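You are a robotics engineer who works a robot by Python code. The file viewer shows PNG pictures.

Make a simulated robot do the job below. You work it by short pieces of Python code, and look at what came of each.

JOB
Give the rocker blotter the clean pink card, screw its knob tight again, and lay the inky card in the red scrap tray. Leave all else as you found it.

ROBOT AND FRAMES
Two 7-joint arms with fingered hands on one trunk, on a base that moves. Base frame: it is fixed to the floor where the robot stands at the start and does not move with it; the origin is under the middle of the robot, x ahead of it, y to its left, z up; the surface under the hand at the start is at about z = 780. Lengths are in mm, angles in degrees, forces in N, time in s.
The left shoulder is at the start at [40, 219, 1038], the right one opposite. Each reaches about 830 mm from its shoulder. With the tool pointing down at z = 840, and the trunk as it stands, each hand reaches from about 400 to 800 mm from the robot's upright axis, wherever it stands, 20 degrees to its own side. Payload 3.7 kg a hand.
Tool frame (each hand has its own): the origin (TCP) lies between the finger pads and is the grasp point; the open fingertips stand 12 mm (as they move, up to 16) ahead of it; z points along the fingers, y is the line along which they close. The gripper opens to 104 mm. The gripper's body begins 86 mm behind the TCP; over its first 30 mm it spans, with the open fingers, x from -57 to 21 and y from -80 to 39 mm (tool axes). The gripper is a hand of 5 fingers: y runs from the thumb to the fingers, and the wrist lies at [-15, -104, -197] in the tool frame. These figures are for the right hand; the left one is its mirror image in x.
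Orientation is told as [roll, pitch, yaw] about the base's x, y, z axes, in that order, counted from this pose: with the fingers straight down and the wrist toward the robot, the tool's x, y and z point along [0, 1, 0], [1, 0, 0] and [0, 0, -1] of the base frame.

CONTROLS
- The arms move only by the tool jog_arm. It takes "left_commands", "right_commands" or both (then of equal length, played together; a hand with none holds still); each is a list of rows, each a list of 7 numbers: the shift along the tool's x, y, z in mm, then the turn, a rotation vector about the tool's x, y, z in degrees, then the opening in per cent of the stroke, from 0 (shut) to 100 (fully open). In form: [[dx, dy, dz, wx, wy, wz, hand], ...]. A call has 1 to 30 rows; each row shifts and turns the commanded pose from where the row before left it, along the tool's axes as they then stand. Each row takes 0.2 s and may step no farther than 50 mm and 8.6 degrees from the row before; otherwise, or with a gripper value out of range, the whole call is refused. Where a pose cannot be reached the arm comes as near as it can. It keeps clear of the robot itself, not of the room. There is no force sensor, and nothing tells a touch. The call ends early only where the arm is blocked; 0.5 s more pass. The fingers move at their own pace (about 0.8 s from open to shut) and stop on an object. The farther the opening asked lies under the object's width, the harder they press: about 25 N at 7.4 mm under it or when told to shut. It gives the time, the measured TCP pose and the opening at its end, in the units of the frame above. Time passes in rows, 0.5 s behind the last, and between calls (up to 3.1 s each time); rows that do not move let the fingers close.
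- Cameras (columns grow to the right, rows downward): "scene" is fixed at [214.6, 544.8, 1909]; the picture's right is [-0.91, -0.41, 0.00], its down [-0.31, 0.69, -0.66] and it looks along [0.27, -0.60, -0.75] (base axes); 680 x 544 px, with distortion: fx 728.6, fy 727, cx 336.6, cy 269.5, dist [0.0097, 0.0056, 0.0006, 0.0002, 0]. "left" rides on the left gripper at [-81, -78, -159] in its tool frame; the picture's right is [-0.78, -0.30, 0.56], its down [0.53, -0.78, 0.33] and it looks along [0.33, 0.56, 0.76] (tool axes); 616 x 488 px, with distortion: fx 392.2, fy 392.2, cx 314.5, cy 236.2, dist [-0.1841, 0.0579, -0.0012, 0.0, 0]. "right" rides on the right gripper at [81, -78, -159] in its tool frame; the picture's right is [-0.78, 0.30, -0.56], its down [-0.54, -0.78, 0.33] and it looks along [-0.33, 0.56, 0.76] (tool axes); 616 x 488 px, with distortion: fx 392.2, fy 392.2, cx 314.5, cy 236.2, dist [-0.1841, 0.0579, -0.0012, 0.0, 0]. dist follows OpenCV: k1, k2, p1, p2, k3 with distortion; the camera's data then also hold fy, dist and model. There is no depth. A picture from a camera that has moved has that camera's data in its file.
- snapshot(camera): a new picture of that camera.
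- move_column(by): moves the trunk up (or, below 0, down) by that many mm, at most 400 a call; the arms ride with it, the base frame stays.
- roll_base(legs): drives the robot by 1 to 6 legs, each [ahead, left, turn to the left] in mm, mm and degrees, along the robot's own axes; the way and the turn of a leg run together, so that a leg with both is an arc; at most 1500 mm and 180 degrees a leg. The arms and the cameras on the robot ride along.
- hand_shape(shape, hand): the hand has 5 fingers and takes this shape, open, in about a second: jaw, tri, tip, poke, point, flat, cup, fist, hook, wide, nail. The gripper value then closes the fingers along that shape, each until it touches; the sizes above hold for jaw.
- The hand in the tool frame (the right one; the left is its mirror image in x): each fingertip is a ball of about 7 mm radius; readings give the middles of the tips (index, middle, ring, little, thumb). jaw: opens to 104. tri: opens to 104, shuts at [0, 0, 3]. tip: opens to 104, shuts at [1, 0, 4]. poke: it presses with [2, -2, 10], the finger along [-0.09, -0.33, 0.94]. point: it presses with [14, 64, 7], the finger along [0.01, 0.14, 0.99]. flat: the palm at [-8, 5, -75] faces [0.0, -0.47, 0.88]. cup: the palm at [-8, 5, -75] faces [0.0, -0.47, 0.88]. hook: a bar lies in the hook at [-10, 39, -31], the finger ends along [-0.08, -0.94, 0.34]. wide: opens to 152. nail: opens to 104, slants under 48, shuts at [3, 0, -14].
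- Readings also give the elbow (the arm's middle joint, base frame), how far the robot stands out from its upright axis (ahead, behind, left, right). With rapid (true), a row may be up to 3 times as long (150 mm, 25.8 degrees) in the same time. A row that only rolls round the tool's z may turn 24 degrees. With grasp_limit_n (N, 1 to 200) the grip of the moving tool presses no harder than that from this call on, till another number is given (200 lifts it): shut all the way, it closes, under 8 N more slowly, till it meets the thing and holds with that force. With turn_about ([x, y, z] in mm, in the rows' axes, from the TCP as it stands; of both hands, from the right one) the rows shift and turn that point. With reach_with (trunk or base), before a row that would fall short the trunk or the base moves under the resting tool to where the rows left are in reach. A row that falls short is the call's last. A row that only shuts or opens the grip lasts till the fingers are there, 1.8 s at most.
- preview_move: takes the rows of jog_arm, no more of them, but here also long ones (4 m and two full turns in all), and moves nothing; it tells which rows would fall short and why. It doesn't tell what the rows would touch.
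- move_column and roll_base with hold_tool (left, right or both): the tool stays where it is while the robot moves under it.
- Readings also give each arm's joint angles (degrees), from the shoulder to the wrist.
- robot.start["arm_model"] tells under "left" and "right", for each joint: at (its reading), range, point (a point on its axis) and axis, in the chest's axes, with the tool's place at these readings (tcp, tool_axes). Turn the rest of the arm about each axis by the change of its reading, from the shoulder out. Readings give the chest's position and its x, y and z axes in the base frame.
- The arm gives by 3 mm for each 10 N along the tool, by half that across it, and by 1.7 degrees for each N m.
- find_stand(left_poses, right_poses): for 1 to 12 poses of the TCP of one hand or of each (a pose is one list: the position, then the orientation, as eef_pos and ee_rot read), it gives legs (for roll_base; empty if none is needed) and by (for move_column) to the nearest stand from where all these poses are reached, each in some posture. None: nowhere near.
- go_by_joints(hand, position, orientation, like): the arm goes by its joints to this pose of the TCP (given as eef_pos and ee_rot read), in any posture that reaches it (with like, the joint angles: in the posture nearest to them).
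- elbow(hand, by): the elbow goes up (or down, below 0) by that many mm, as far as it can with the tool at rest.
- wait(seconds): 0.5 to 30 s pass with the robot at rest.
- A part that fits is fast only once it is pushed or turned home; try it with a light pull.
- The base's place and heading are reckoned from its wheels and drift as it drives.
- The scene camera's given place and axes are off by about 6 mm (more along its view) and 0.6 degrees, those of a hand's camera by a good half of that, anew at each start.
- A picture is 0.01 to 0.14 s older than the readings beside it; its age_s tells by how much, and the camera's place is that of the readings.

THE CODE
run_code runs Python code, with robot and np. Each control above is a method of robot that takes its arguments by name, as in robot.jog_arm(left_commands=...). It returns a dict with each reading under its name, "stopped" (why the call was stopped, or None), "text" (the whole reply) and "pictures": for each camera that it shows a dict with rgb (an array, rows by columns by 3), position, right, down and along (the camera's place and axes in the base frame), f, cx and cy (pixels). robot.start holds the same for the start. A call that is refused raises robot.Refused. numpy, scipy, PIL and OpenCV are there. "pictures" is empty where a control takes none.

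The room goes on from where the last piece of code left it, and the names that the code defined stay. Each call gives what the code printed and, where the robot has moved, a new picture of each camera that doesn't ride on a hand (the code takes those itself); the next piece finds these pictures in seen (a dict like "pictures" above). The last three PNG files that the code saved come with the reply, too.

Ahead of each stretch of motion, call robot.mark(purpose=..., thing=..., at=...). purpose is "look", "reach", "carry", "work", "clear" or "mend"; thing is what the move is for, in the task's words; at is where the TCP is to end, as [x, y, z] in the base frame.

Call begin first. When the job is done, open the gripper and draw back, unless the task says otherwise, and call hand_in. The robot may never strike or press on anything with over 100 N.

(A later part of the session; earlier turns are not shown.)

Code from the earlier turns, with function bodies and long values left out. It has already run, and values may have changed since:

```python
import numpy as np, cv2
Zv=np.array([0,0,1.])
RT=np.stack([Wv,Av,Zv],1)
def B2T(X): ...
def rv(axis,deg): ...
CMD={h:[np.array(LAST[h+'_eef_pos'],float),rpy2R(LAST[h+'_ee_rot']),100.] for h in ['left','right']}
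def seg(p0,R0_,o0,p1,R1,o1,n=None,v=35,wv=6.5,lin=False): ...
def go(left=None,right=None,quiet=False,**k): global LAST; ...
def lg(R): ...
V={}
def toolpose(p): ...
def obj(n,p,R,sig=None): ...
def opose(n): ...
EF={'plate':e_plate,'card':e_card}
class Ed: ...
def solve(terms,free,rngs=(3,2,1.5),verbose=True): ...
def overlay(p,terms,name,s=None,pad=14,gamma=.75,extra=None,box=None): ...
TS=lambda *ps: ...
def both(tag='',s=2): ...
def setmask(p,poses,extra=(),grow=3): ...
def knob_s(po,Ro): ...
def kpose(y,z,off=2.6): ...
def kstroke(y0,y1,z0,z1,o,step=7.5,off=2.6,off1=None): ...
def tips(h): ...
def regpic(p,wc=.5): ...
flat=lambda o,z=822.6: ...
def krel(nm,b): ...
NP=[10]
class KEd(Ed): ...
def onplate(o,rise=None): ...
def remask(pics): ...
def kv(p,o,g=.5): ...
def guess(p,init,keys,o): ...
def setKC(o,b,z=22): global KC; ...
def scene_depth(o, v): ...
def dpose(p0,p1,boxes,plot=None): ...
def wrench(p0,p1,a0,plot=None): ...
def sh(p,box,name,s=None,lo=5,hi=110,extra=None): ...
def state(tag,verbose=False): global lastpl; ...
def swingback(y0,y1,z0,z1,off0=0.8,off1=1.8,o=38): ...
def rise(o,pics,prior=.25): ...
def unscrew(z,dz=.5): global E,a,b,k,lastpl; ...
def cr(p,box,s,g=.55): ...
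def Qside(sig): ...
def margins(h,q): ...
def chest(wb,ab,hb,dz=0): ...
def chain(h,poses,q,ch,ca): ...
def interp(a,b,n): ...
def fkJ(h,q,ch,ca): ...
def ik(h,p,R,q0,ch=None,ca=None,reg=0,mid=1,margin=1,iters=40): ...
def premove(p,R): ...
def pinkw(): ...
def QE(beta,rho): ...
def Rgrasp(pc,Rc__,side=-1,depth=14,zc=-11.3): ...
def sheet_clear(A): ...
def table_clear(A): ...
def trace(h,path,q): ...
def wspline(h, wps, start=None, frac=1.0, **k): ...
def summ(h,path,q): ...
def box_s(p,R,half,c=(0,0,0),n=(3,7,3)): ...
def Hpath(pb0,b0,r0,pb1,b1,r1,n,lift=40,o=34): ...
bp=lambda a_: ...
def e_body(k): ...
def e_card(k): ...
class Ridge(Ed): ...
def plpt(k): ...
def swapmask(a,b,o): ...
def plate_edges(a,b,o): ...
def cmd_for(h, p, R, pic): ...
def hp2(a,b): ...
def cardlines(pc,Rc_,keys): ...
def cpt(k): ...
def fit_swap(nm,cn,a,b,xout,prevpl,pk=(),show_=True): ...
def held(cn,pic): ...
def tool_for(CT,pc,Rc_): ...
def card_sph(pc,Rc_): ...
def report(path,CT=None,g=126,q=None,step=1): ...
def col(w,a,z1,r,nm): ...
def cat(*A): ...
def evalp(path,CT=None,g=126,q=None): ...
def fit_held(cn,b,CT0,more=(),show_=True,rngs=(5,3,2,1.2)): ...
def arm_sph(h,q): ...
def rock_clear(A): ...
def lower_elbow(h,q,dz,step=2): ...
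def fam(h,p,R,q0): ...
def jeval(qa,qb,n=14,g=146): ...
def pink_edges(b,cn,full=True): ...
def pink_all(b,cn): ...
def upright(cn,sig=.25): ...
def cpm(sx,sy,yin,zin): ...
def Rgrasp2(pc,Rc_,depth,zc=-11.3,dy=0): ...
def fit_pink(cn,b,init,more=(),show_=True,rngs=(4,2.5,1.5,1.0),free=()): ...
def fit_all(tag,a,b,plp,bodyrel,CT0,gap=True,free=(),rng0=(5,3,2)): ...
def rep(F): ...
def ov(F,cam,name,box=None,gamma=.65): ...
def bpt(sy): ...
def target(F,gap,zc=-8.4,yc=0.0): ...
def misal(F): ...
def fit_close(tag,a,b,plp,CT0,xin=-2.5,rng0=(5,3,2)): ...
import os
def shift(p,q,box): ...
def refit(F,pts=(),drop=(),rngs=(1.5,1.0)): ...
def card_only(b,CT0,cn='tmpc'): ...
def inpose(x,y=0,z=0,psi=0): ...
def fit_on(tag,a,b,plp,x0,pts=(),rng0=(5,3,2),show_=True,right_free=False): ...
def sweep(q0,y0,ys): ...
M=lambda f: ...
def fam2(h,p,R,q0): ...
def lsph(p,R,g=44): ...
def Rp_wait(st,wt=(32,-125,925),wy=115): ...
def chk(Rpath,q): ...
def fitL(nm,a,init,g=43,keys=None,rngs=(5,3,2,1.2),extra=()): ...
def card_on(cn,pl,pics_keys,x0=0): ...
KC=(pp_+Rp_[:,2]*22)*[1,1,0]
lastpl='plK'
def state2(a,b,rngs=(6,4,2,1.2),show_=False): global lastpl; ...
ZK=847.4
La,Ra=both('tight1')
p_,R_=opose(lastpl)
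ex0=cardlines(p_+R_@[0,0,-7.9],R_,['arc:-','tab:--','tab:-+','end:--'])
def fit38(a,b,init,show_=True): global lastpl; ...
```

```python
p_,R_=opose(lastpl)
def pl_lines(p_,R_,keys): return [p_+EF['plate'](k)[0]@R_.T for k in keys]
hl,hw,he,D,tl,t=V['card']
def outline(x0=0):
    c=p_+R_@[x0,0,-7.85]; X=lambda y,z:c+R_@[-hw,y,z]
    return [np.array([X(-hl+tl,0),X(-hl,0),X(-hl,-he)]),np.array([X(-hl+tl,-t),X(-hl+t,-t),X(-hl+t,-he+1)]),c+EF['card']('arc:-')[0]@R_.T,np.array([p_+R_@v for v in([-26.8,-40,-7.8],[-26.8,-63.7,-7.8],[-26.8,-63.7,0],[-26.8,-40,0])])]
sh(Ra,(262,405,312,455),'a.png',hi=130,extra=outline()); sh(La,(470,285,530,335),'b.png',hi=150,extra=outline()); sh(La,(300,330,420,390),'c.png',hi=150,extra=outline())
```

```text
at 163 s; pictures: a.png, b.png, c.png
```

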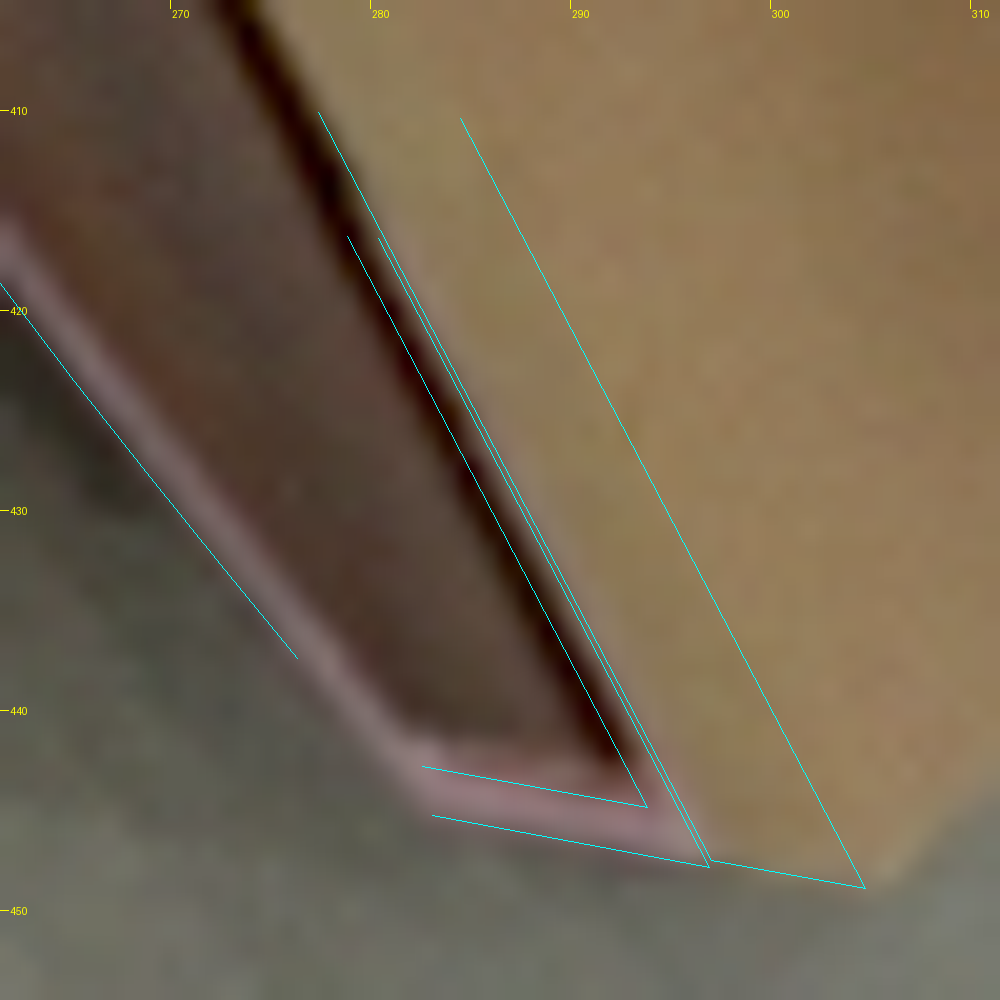

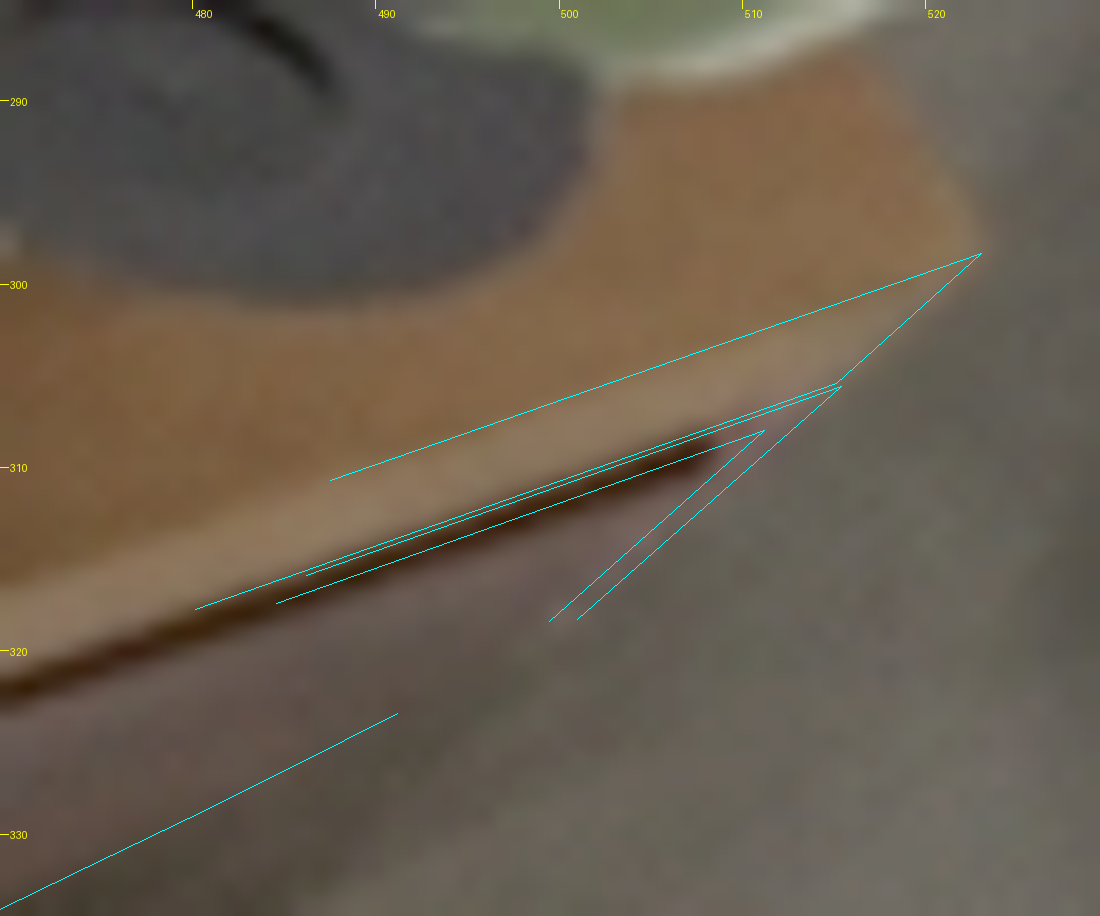

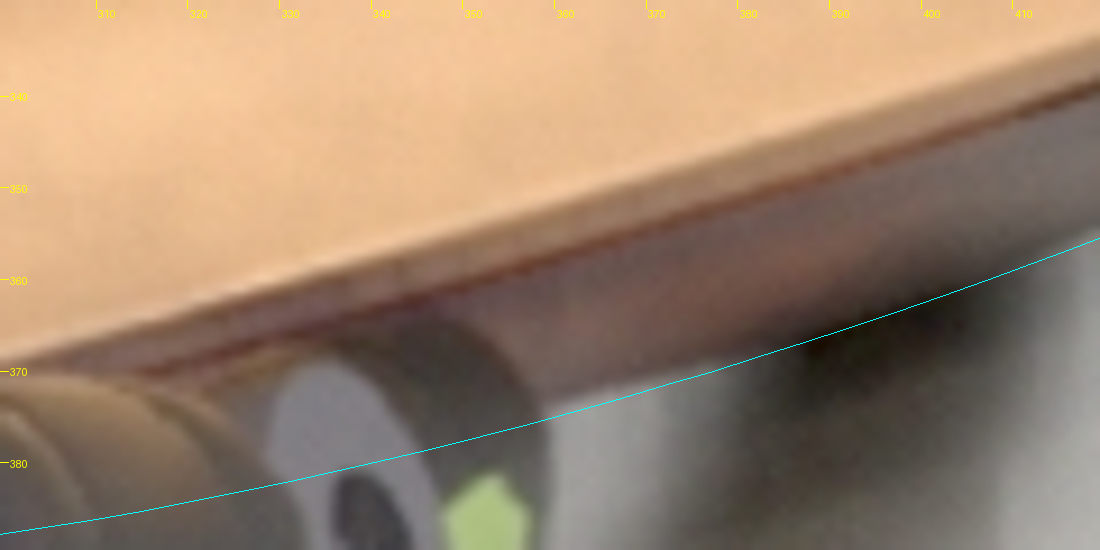

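```python
def left_nudge(dw,dyaw,c=None):
    p,R,o=CMD['left']; c=opose(lastpl)[0] if c is None else c; Rz=rv(Zv,dyaw)
    return (c+Rz@(p-c)+RT@[dw,0,0],Rz@R,o)
setKC(lastpl,Ra); KC_old=KC.copy()
p0,R0c,_=CMD['right']; Ln=left_nudge(1.2,-1.1); KC=KC+RT@[1.2,0,0]
n=int(np.ceil((190-38)/8.4)); t_=np.arange(1,n+1)/n
sw=[(p0,R0c,38)]+[(*kpose(38+152*u,ZK+3*np.sin(np.pi*u),1.9),38) for u in t_]
lp_=[tuple(CMD['left'])]*3+seg(*CMD['left'],*Ln,n=3)
go(left=lp_,right=sw); print(tips('left')[[0,1,4]])
La,Ra=both('knob1'); E,k=state2(La,Ra)
def card190(b,pl,show_=True):
    p_,R_=opose(pl); cn='cd'+pl; obj(cn,p_+R_@[1,0,-7.9],R_,[4,.3,.15,.1,.1,1.5]); bb=dict(b); bb.pop('mask',None)
    Ec=[Ed(bb,cn,'card','arc:+',.02,.62,thr=.01)]
    solve(Ec,['o_'+cn],(3,1.5,1),verbose=False); pc,Rc_=opose(cn); d=R_.T@(pc-p_); w=lg(R_.T@Rc_)
    print('card in plate',d,w,'x at right/left end',round(d[0]+np.radians(w[2])*64,2),round(d[0]-np.radians(w[2])*64,2),[len(e.idx) for e in Ec])
    if show_: sh(b,(145,270,375,450),'a.png',hi=120,extra=cardlines(p_+R_@[0,0,-7.9],R_,['arc:+','tab:+-','tab:++','end:+-']))
card190(Ra,lastpl)
```

```text
KC [3.38 1.06 0.  ]
left T [  4.99  38.55 807.5 ] err [-1.24  1.47  0.79] rot err [ 0.03  0.1  -0.17] open 47.7 q [72.1, 14.8, -86.0, 96.4, 42.4, -44.7, 95.3]
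right T [  5.98  -1.17 847.8 ] err [ 1.07 -0.36  0.4 ] rot err [ 0.02 -0.1   0.2 ] open 39.3 q [98.2, 29.1, -103.7, 68.2, 124.4, -111.8, -137.2]
[[ -9.4  31.3   4.1]
 [  8.5  30.8   2.3]
 [ -0.4 -33.2   3. ]]
pl64 plate [  4.32   1.3  822.56] [ 1.13  0.16 -0.28] knob [-1.58 -0.05  3.2 ] tips [[5.9, 26.9, 4.0], [-10.5, 26.6, 4.5], [0.2, -27.8, 3.6]] alpha 3.7 open 39.3 n 74 med 0.1
card in plate [ 0.64 -0.01 -7.9 ] [0.  0.  0.2] x at right/left end 0.86 0.42 [24]
at 168 s; pictures: scene, l.png, r.png, a.png
```

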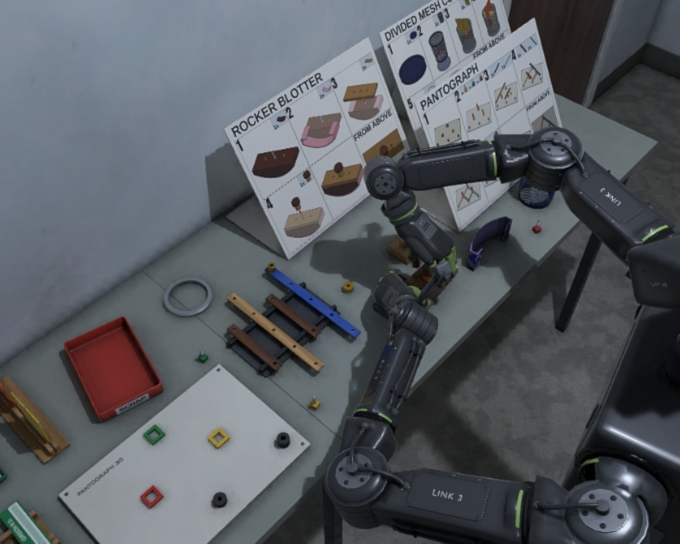

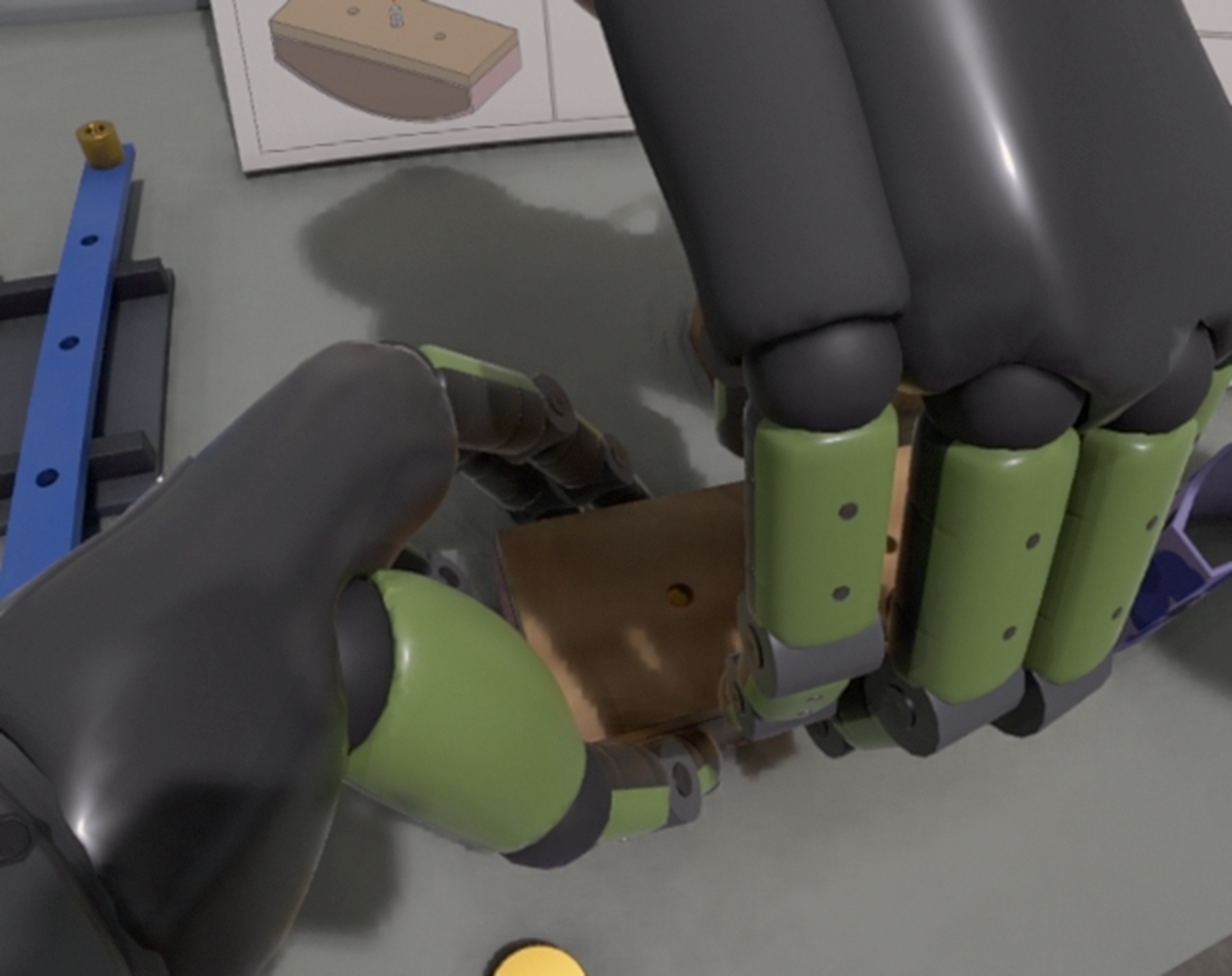

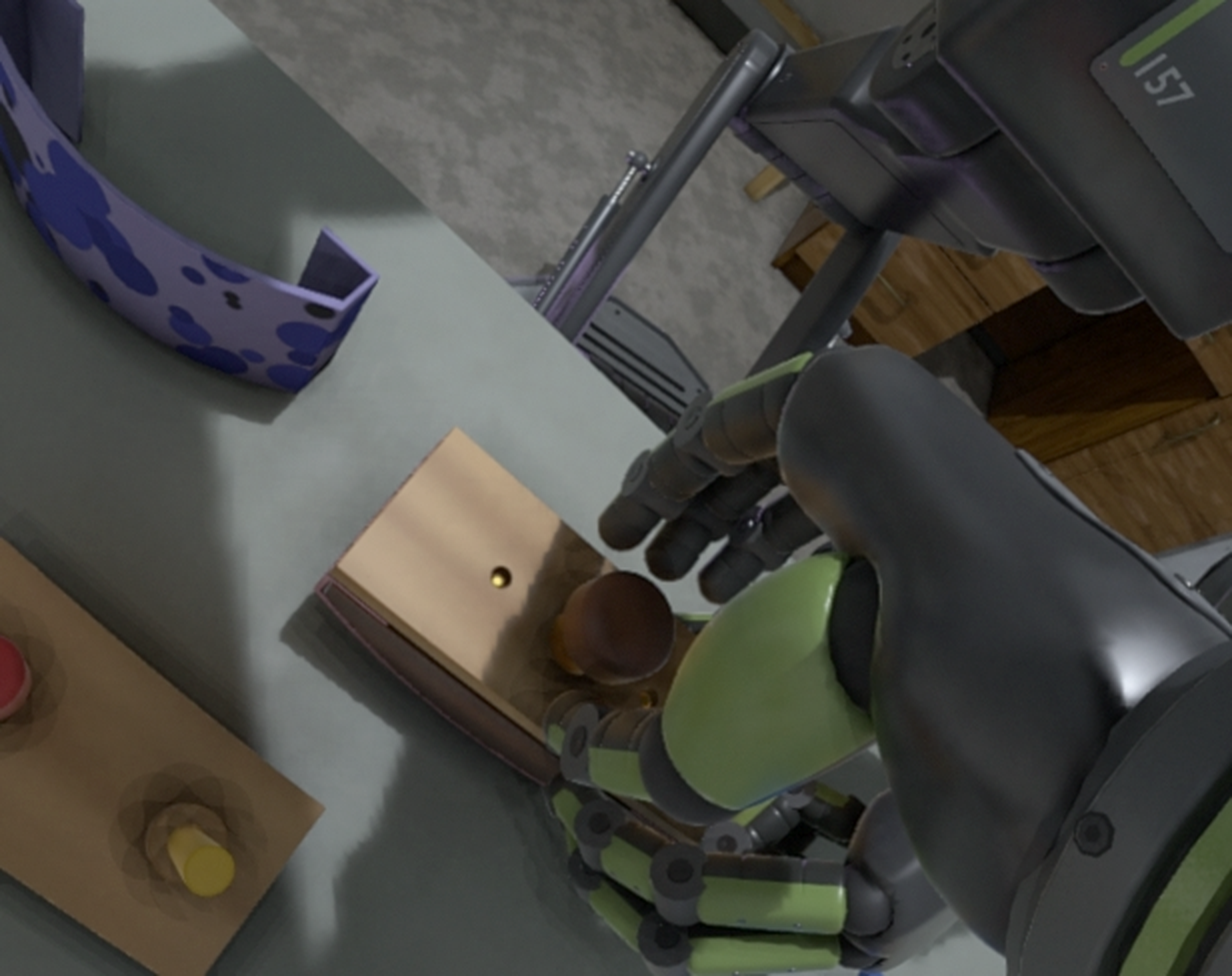

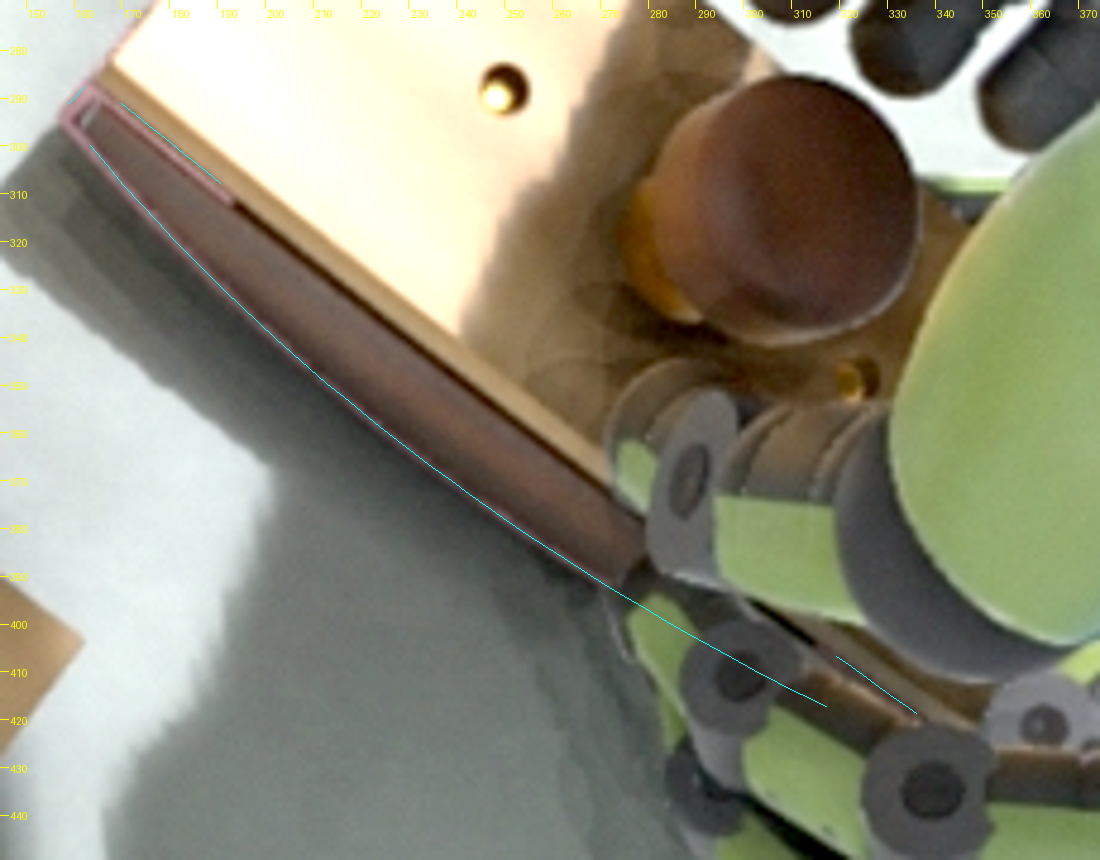

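```python
setKC(lastpl,Ra)
go(right=[(*kpose(190,ZK,1.9),0)]+kstroke(190,38,ZK,ZK-.2,0,8.2,1.9),grasp_limit_n=7)
La,Ra=both('tight2')
def knobstate(b):
    p_,R_=opose(lastpl); tp,tR=toolpose(b); k=tR.T@(p_+R_[:,2]*22-tp); T_=np.array(b['rd']['right_fingertips'])
    print('knob',k,'tips',T_[[0,1,4]].tolist(),'alpha %.1f'%np.degrees(np.arctan2(T_[4][0]-k[0],k[1]-T_[4][1])),'open',b['rd']['right_opening'])
d,w=fit38(La,Ra,opose(lastpl),show_=False); knobstate(Ra)
os.remove('l.png'); p_,R_=opose(lastpl); sh(Ra,(195,260,320,455),'a.png',hi=130,extra=outline())
```

```text
KC [4.69 0.75 0.  ]
right T [  3.13   2.62 848.  ] err [-0.38  0.37  0.8 ] rot err [ 0.14 -0.02 -0.1 ] open 18.3 q [117.4, 60.3, -122.1, 120.6, 73.0, -46.1, 42.0]
n 112 median px 0.085 rms 0.187
pl65 [  4.24   1.5  822.57] [ 0.92 -0.5  -0.62]
card in plate [ 1.53  1.19 -8.01] [ 0.05  0.03 -2.07] x at right/left end -0.78 3.83 [25, 6]
knob [-2.08  0.12  3.13] tips [[7.1, 16.1, 3.7], [-9.7, 16.6, 4.2], [-0.6, -17.5, 2.9]] alpha 4.8 open 18.3
at 173 s; pictures: scene, r.png, a.png
```

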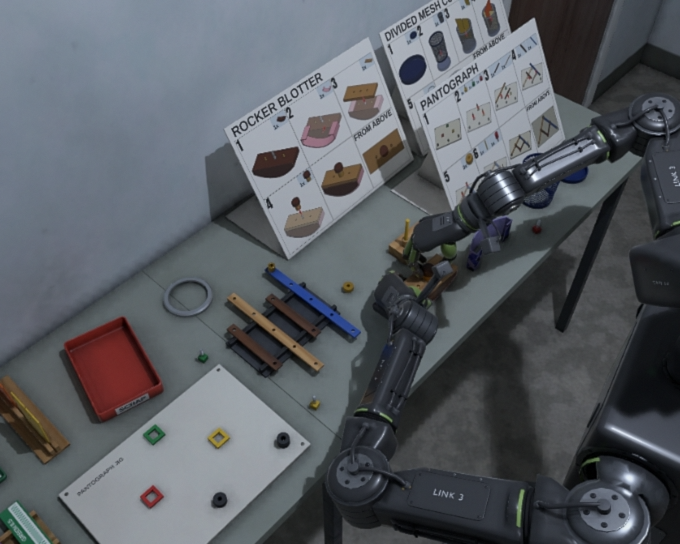

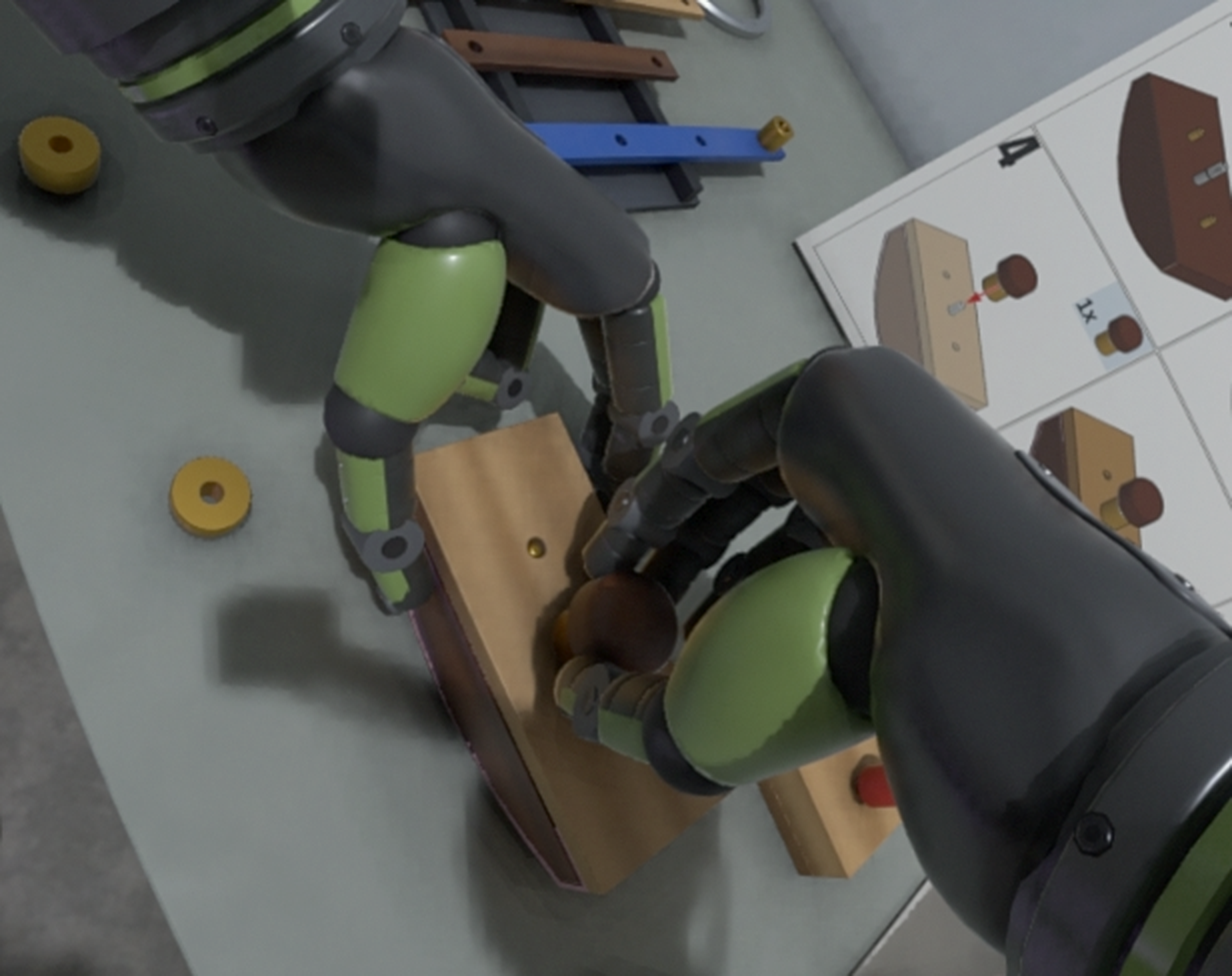

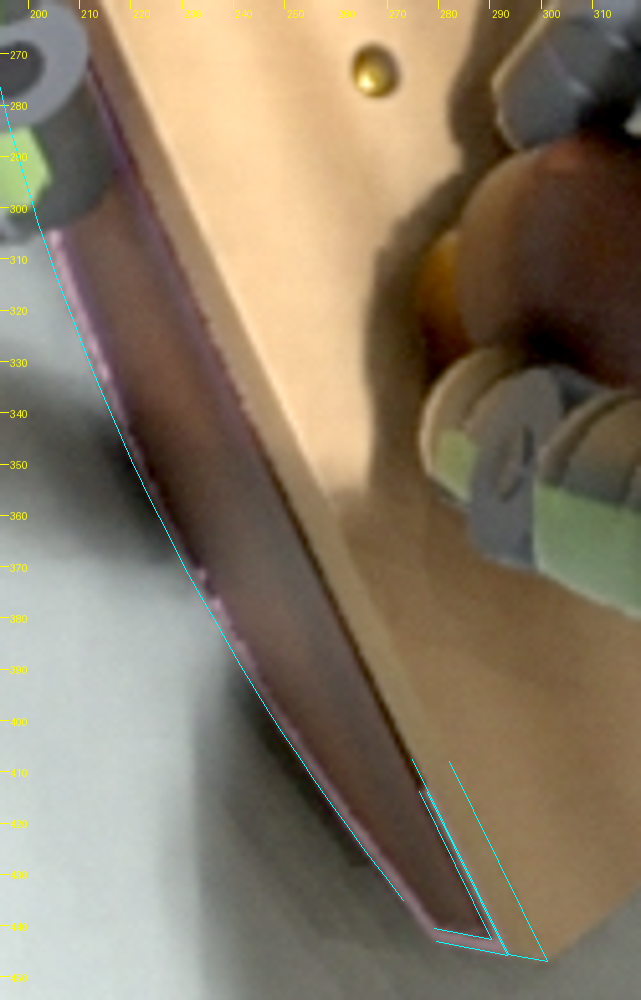

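```python
p0,R0c,_=CMD['right']
sw=[(p0,R0c,38)]+[(*kpose(38+152*u,ZK+3*np.sin(np.pi*u),1.9),38) for u in t_]
go(right=sw)
La,Ra=both('knob2'); E,k=state2(La,Ra); card190(Ra,lastpl,False); pcx=opose(lastpl)[1].T@(opose('cd'+lastpl)[0]-opose(lastpl)[0])
if abs(k[0]+1.9)<1.2 and abs(k[1])<1.2 and abs(pcx[0])<1.3:
    setKC(lastpl,Ra)
    go(right=[(*kpose(190,ZK,1.9),0)]+kstroke(190,76,ZK,ZK-.2,0,8.2,1.9),grasp_limit_n=7)
    La,Ra=both('tight3a'); E,k=state2(La,Ra)
```

```text
right T [  3.76  -0.54 848.5 ] err [-1.25  0.58  1.1 ] rot err [ 0.3   0.05 -0.1 ] open 38.2 q [99.1, 29.2, -105.3, 68.2, 125.7, -111.2, -137.6]
pl66 plate [  4.41   2.   822.97] [ 0.84  0.04 -0.33] knob [-2.73 -0.98  3.47] tips [[6.5, 27.1, 4.3], [-10.9, 27.7, 4.9], [0.1, -27.5, 2.2]] alpha 6.1 open 38.2 n 77 med 0.12
card in plate [ 0.34 -0.02 -7.9 ] [0.   0.01 0.22] x at right/left end 0.59 0.09 [24]
KC [5.51 1.76 0.  ]
right T [  2.94   2.56 846.6 ] err [-0.72  0.34 -0.6 ] rot err [ 0.41 -0.   -0.2 ] open 18.2 q [113.1, 59.9, -118.5, 106.2, 116.9, -45.1, -30.2]
pl67 plate [  4.65   1.58 822.59] [ 0.15 -0.32 -0.76] knob [-2.22 -0.12  2.94] tips [[6.5, 17.4, 4.1], [-10.9, 16.5, 4.0], [0.3, -18.6, 1.7]] alpha 7.7 open 18.2 n 105 med 0.11
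at 182 s; pictures: scene, l.png, r.png
```

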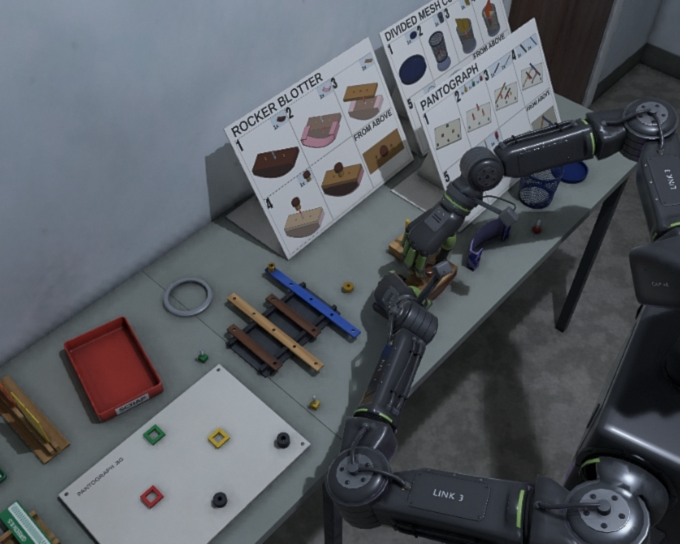

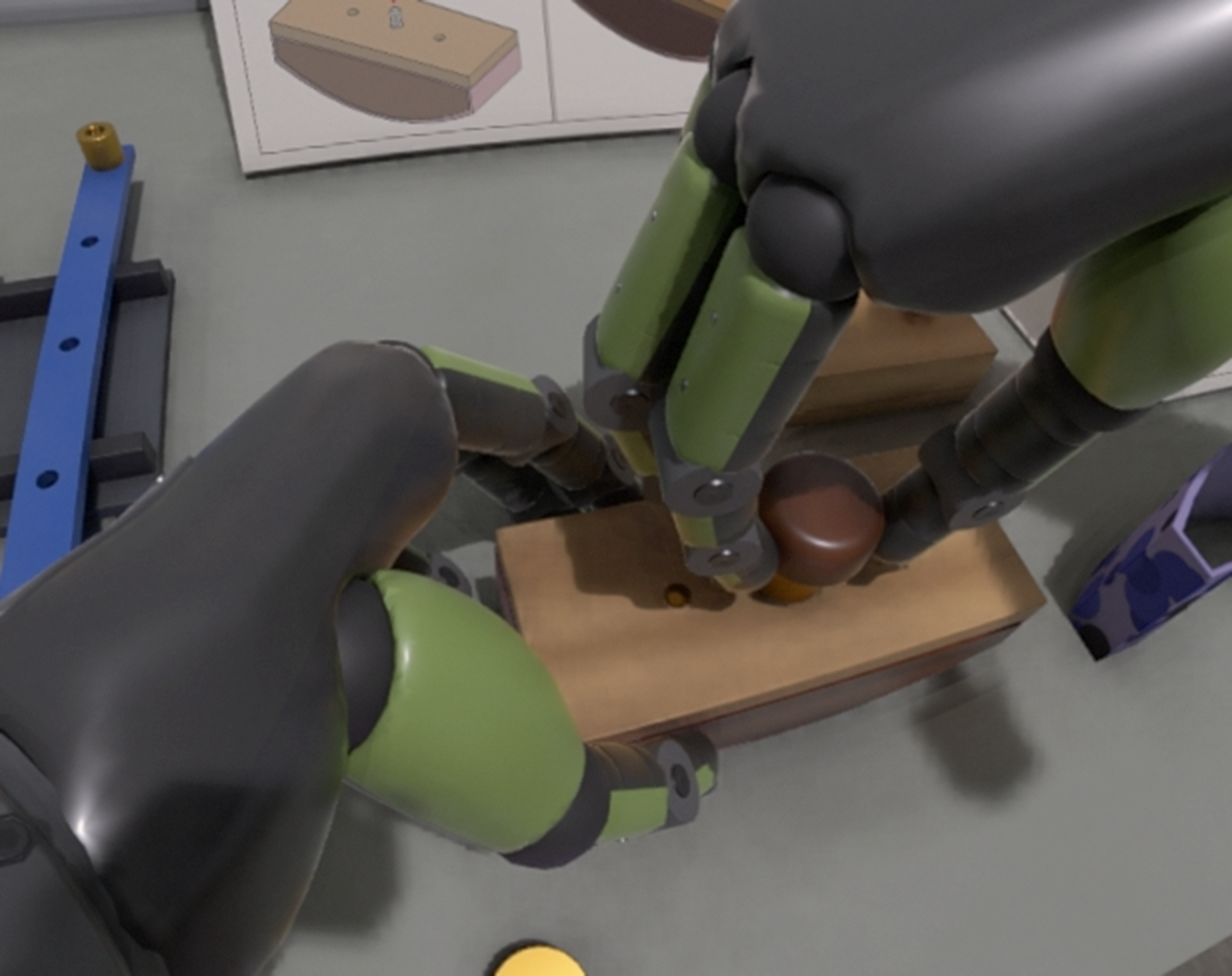

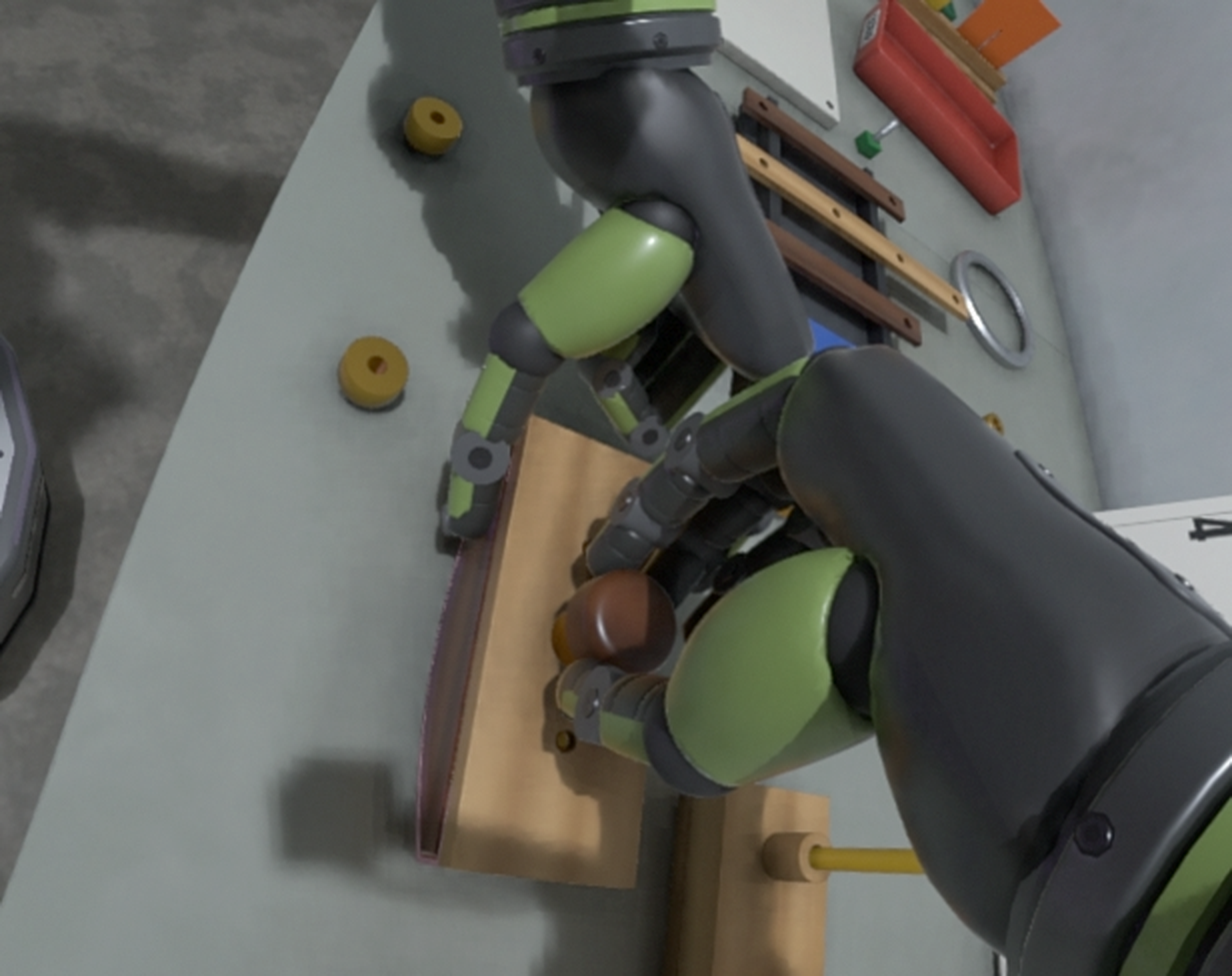

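```python
go(right=kstroke(76,38,ZK-.2,ZK-.2,0,8.2,1.9))
La,Ra=both('tight3b'); d,w=fit38(La,Ra,opose(lastpl),show_=False); knobstate(Ra); print(tips('left')[[0,1,4]])
os.remove('l.png'); p_,R_=opose(lastpl); sh(Ra,(195,260,345,455),'a.png',hi=130,extra=outline())
```

```text
right T [  2.63   3.19 848.6 ] err [-1.71 -0.06  1.4 ] rot err [0.44 0.09 0.  ] open 18.2 q [117.3, 60.3, -122.1, 120.6, 73.1, -45.7, 42.0]
n 113 median px 0.099 rms 0.223
pl68 [  5.07   1.04 822.36] [ 0.47 -0.42 -0.17]
card in plate [ 1.2   0.31 -7.93] [0.01 0.   0.17] x at right/left end 1.39 1.02 [25, 6]
knob [-3.5   0.07  3.58] tips [[5.9, 16.2, 4.1], [-10.9, 16.5, 4.0], [-1.3, -17.7, 3.8]] alpha 7.1 open 18.2
[[ -7.9  30.9   4.6]
 [  8.7  31.2   4. ]
 [ -0.7 -33.3   3.1]]
at 184 s; pictures: scene, r.png, a.png
```

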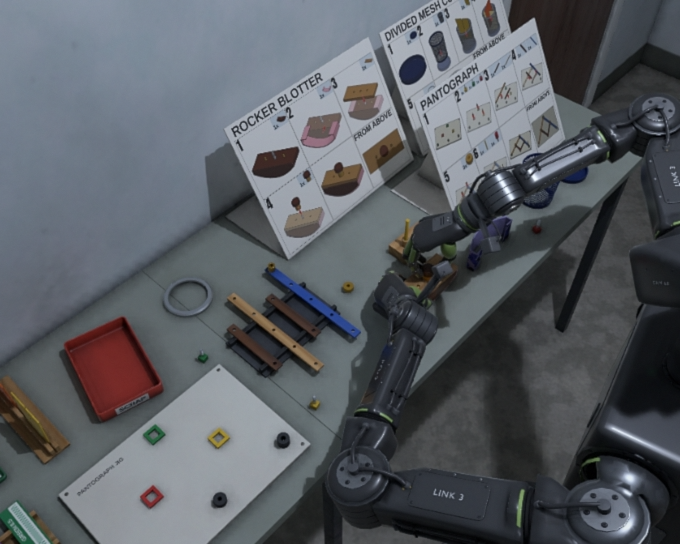

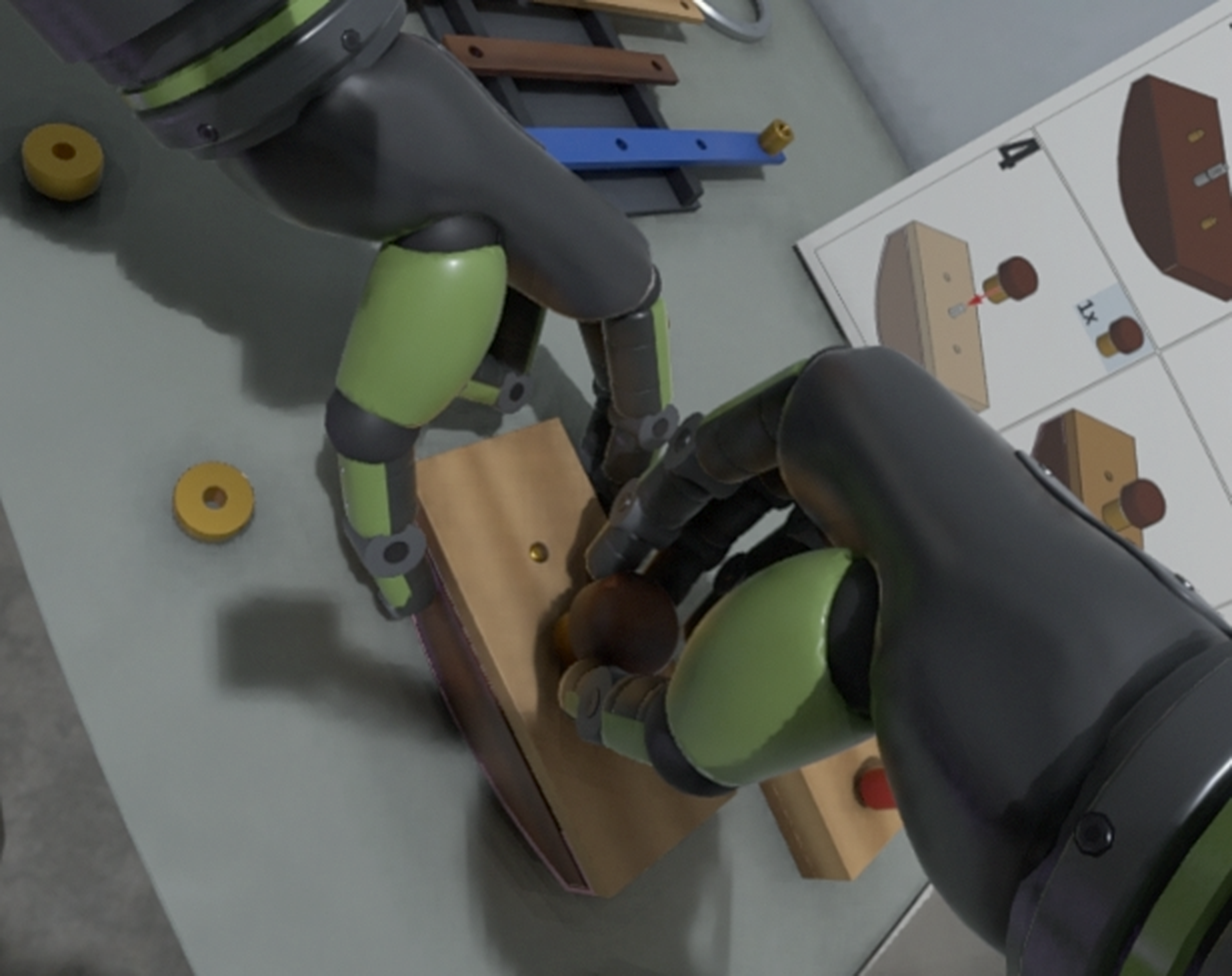

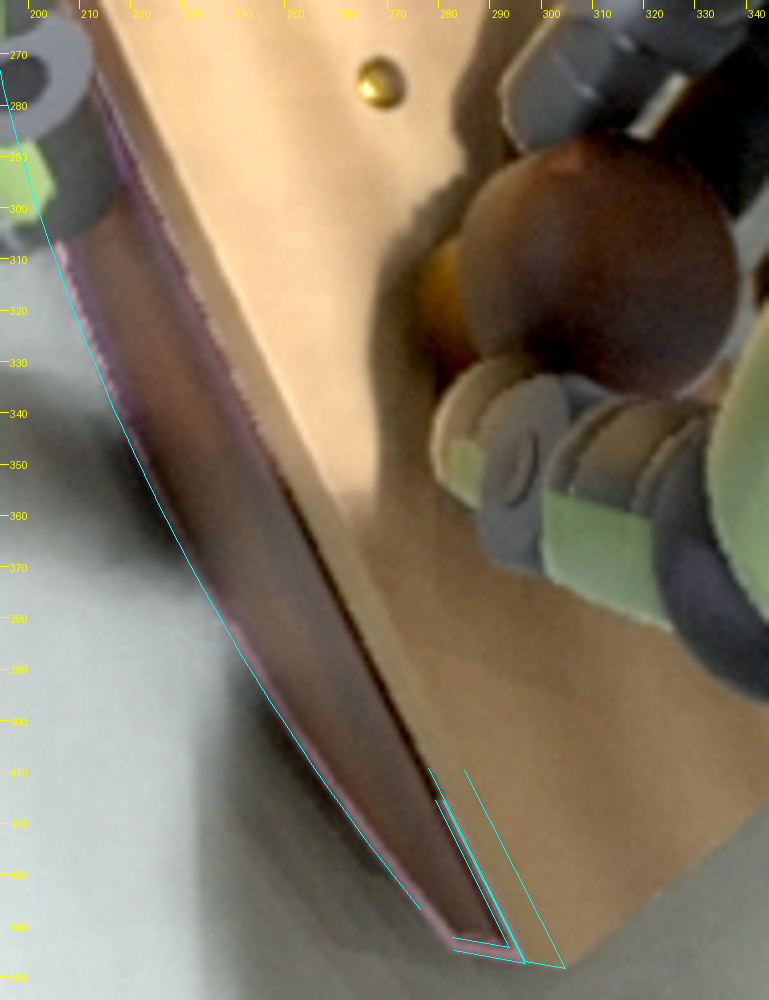

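```python
p0,R0c,_=CMD['right']; setKC(lastpl,Ra)
Y0=135; n=int(np.ceil((Y0-38)/8.4)); tt=np.arange(1,n+1)/n
go(right=[(p0,R0c,38)]+[(*kpose(38+(Y0-38)*u,ZK+3*np.sin(np.pi*u),2.2),38) for u in tt])
La,Ra=both('knob3'); E,k=state2(La,Ra)
```

```text
KC [6.55 0.56 0.  ]
right T [  2.37  -0.16 848.2 ] err [-2.62  0.83  0.8 ] rot err [ 0.5   0.21 -0.3 ] open 40.7 q [97.5, 45.1, -101.4, 79.2, 133.7, -85.5, -92.9]
pl69 plate [  4.84   1.7  821.75] [-0.39  0.43  0.35] knob [-2.79  0.52  3.88] tips [[6.8, 26.8, 3.9], [-10.7, 26.2, 3.0], [-0.4, -28.0, 2.2]] alpha 4.8 open 40.7 n 75 med 0.08
at 187 s; pictures: scene, l.png, r.png
```

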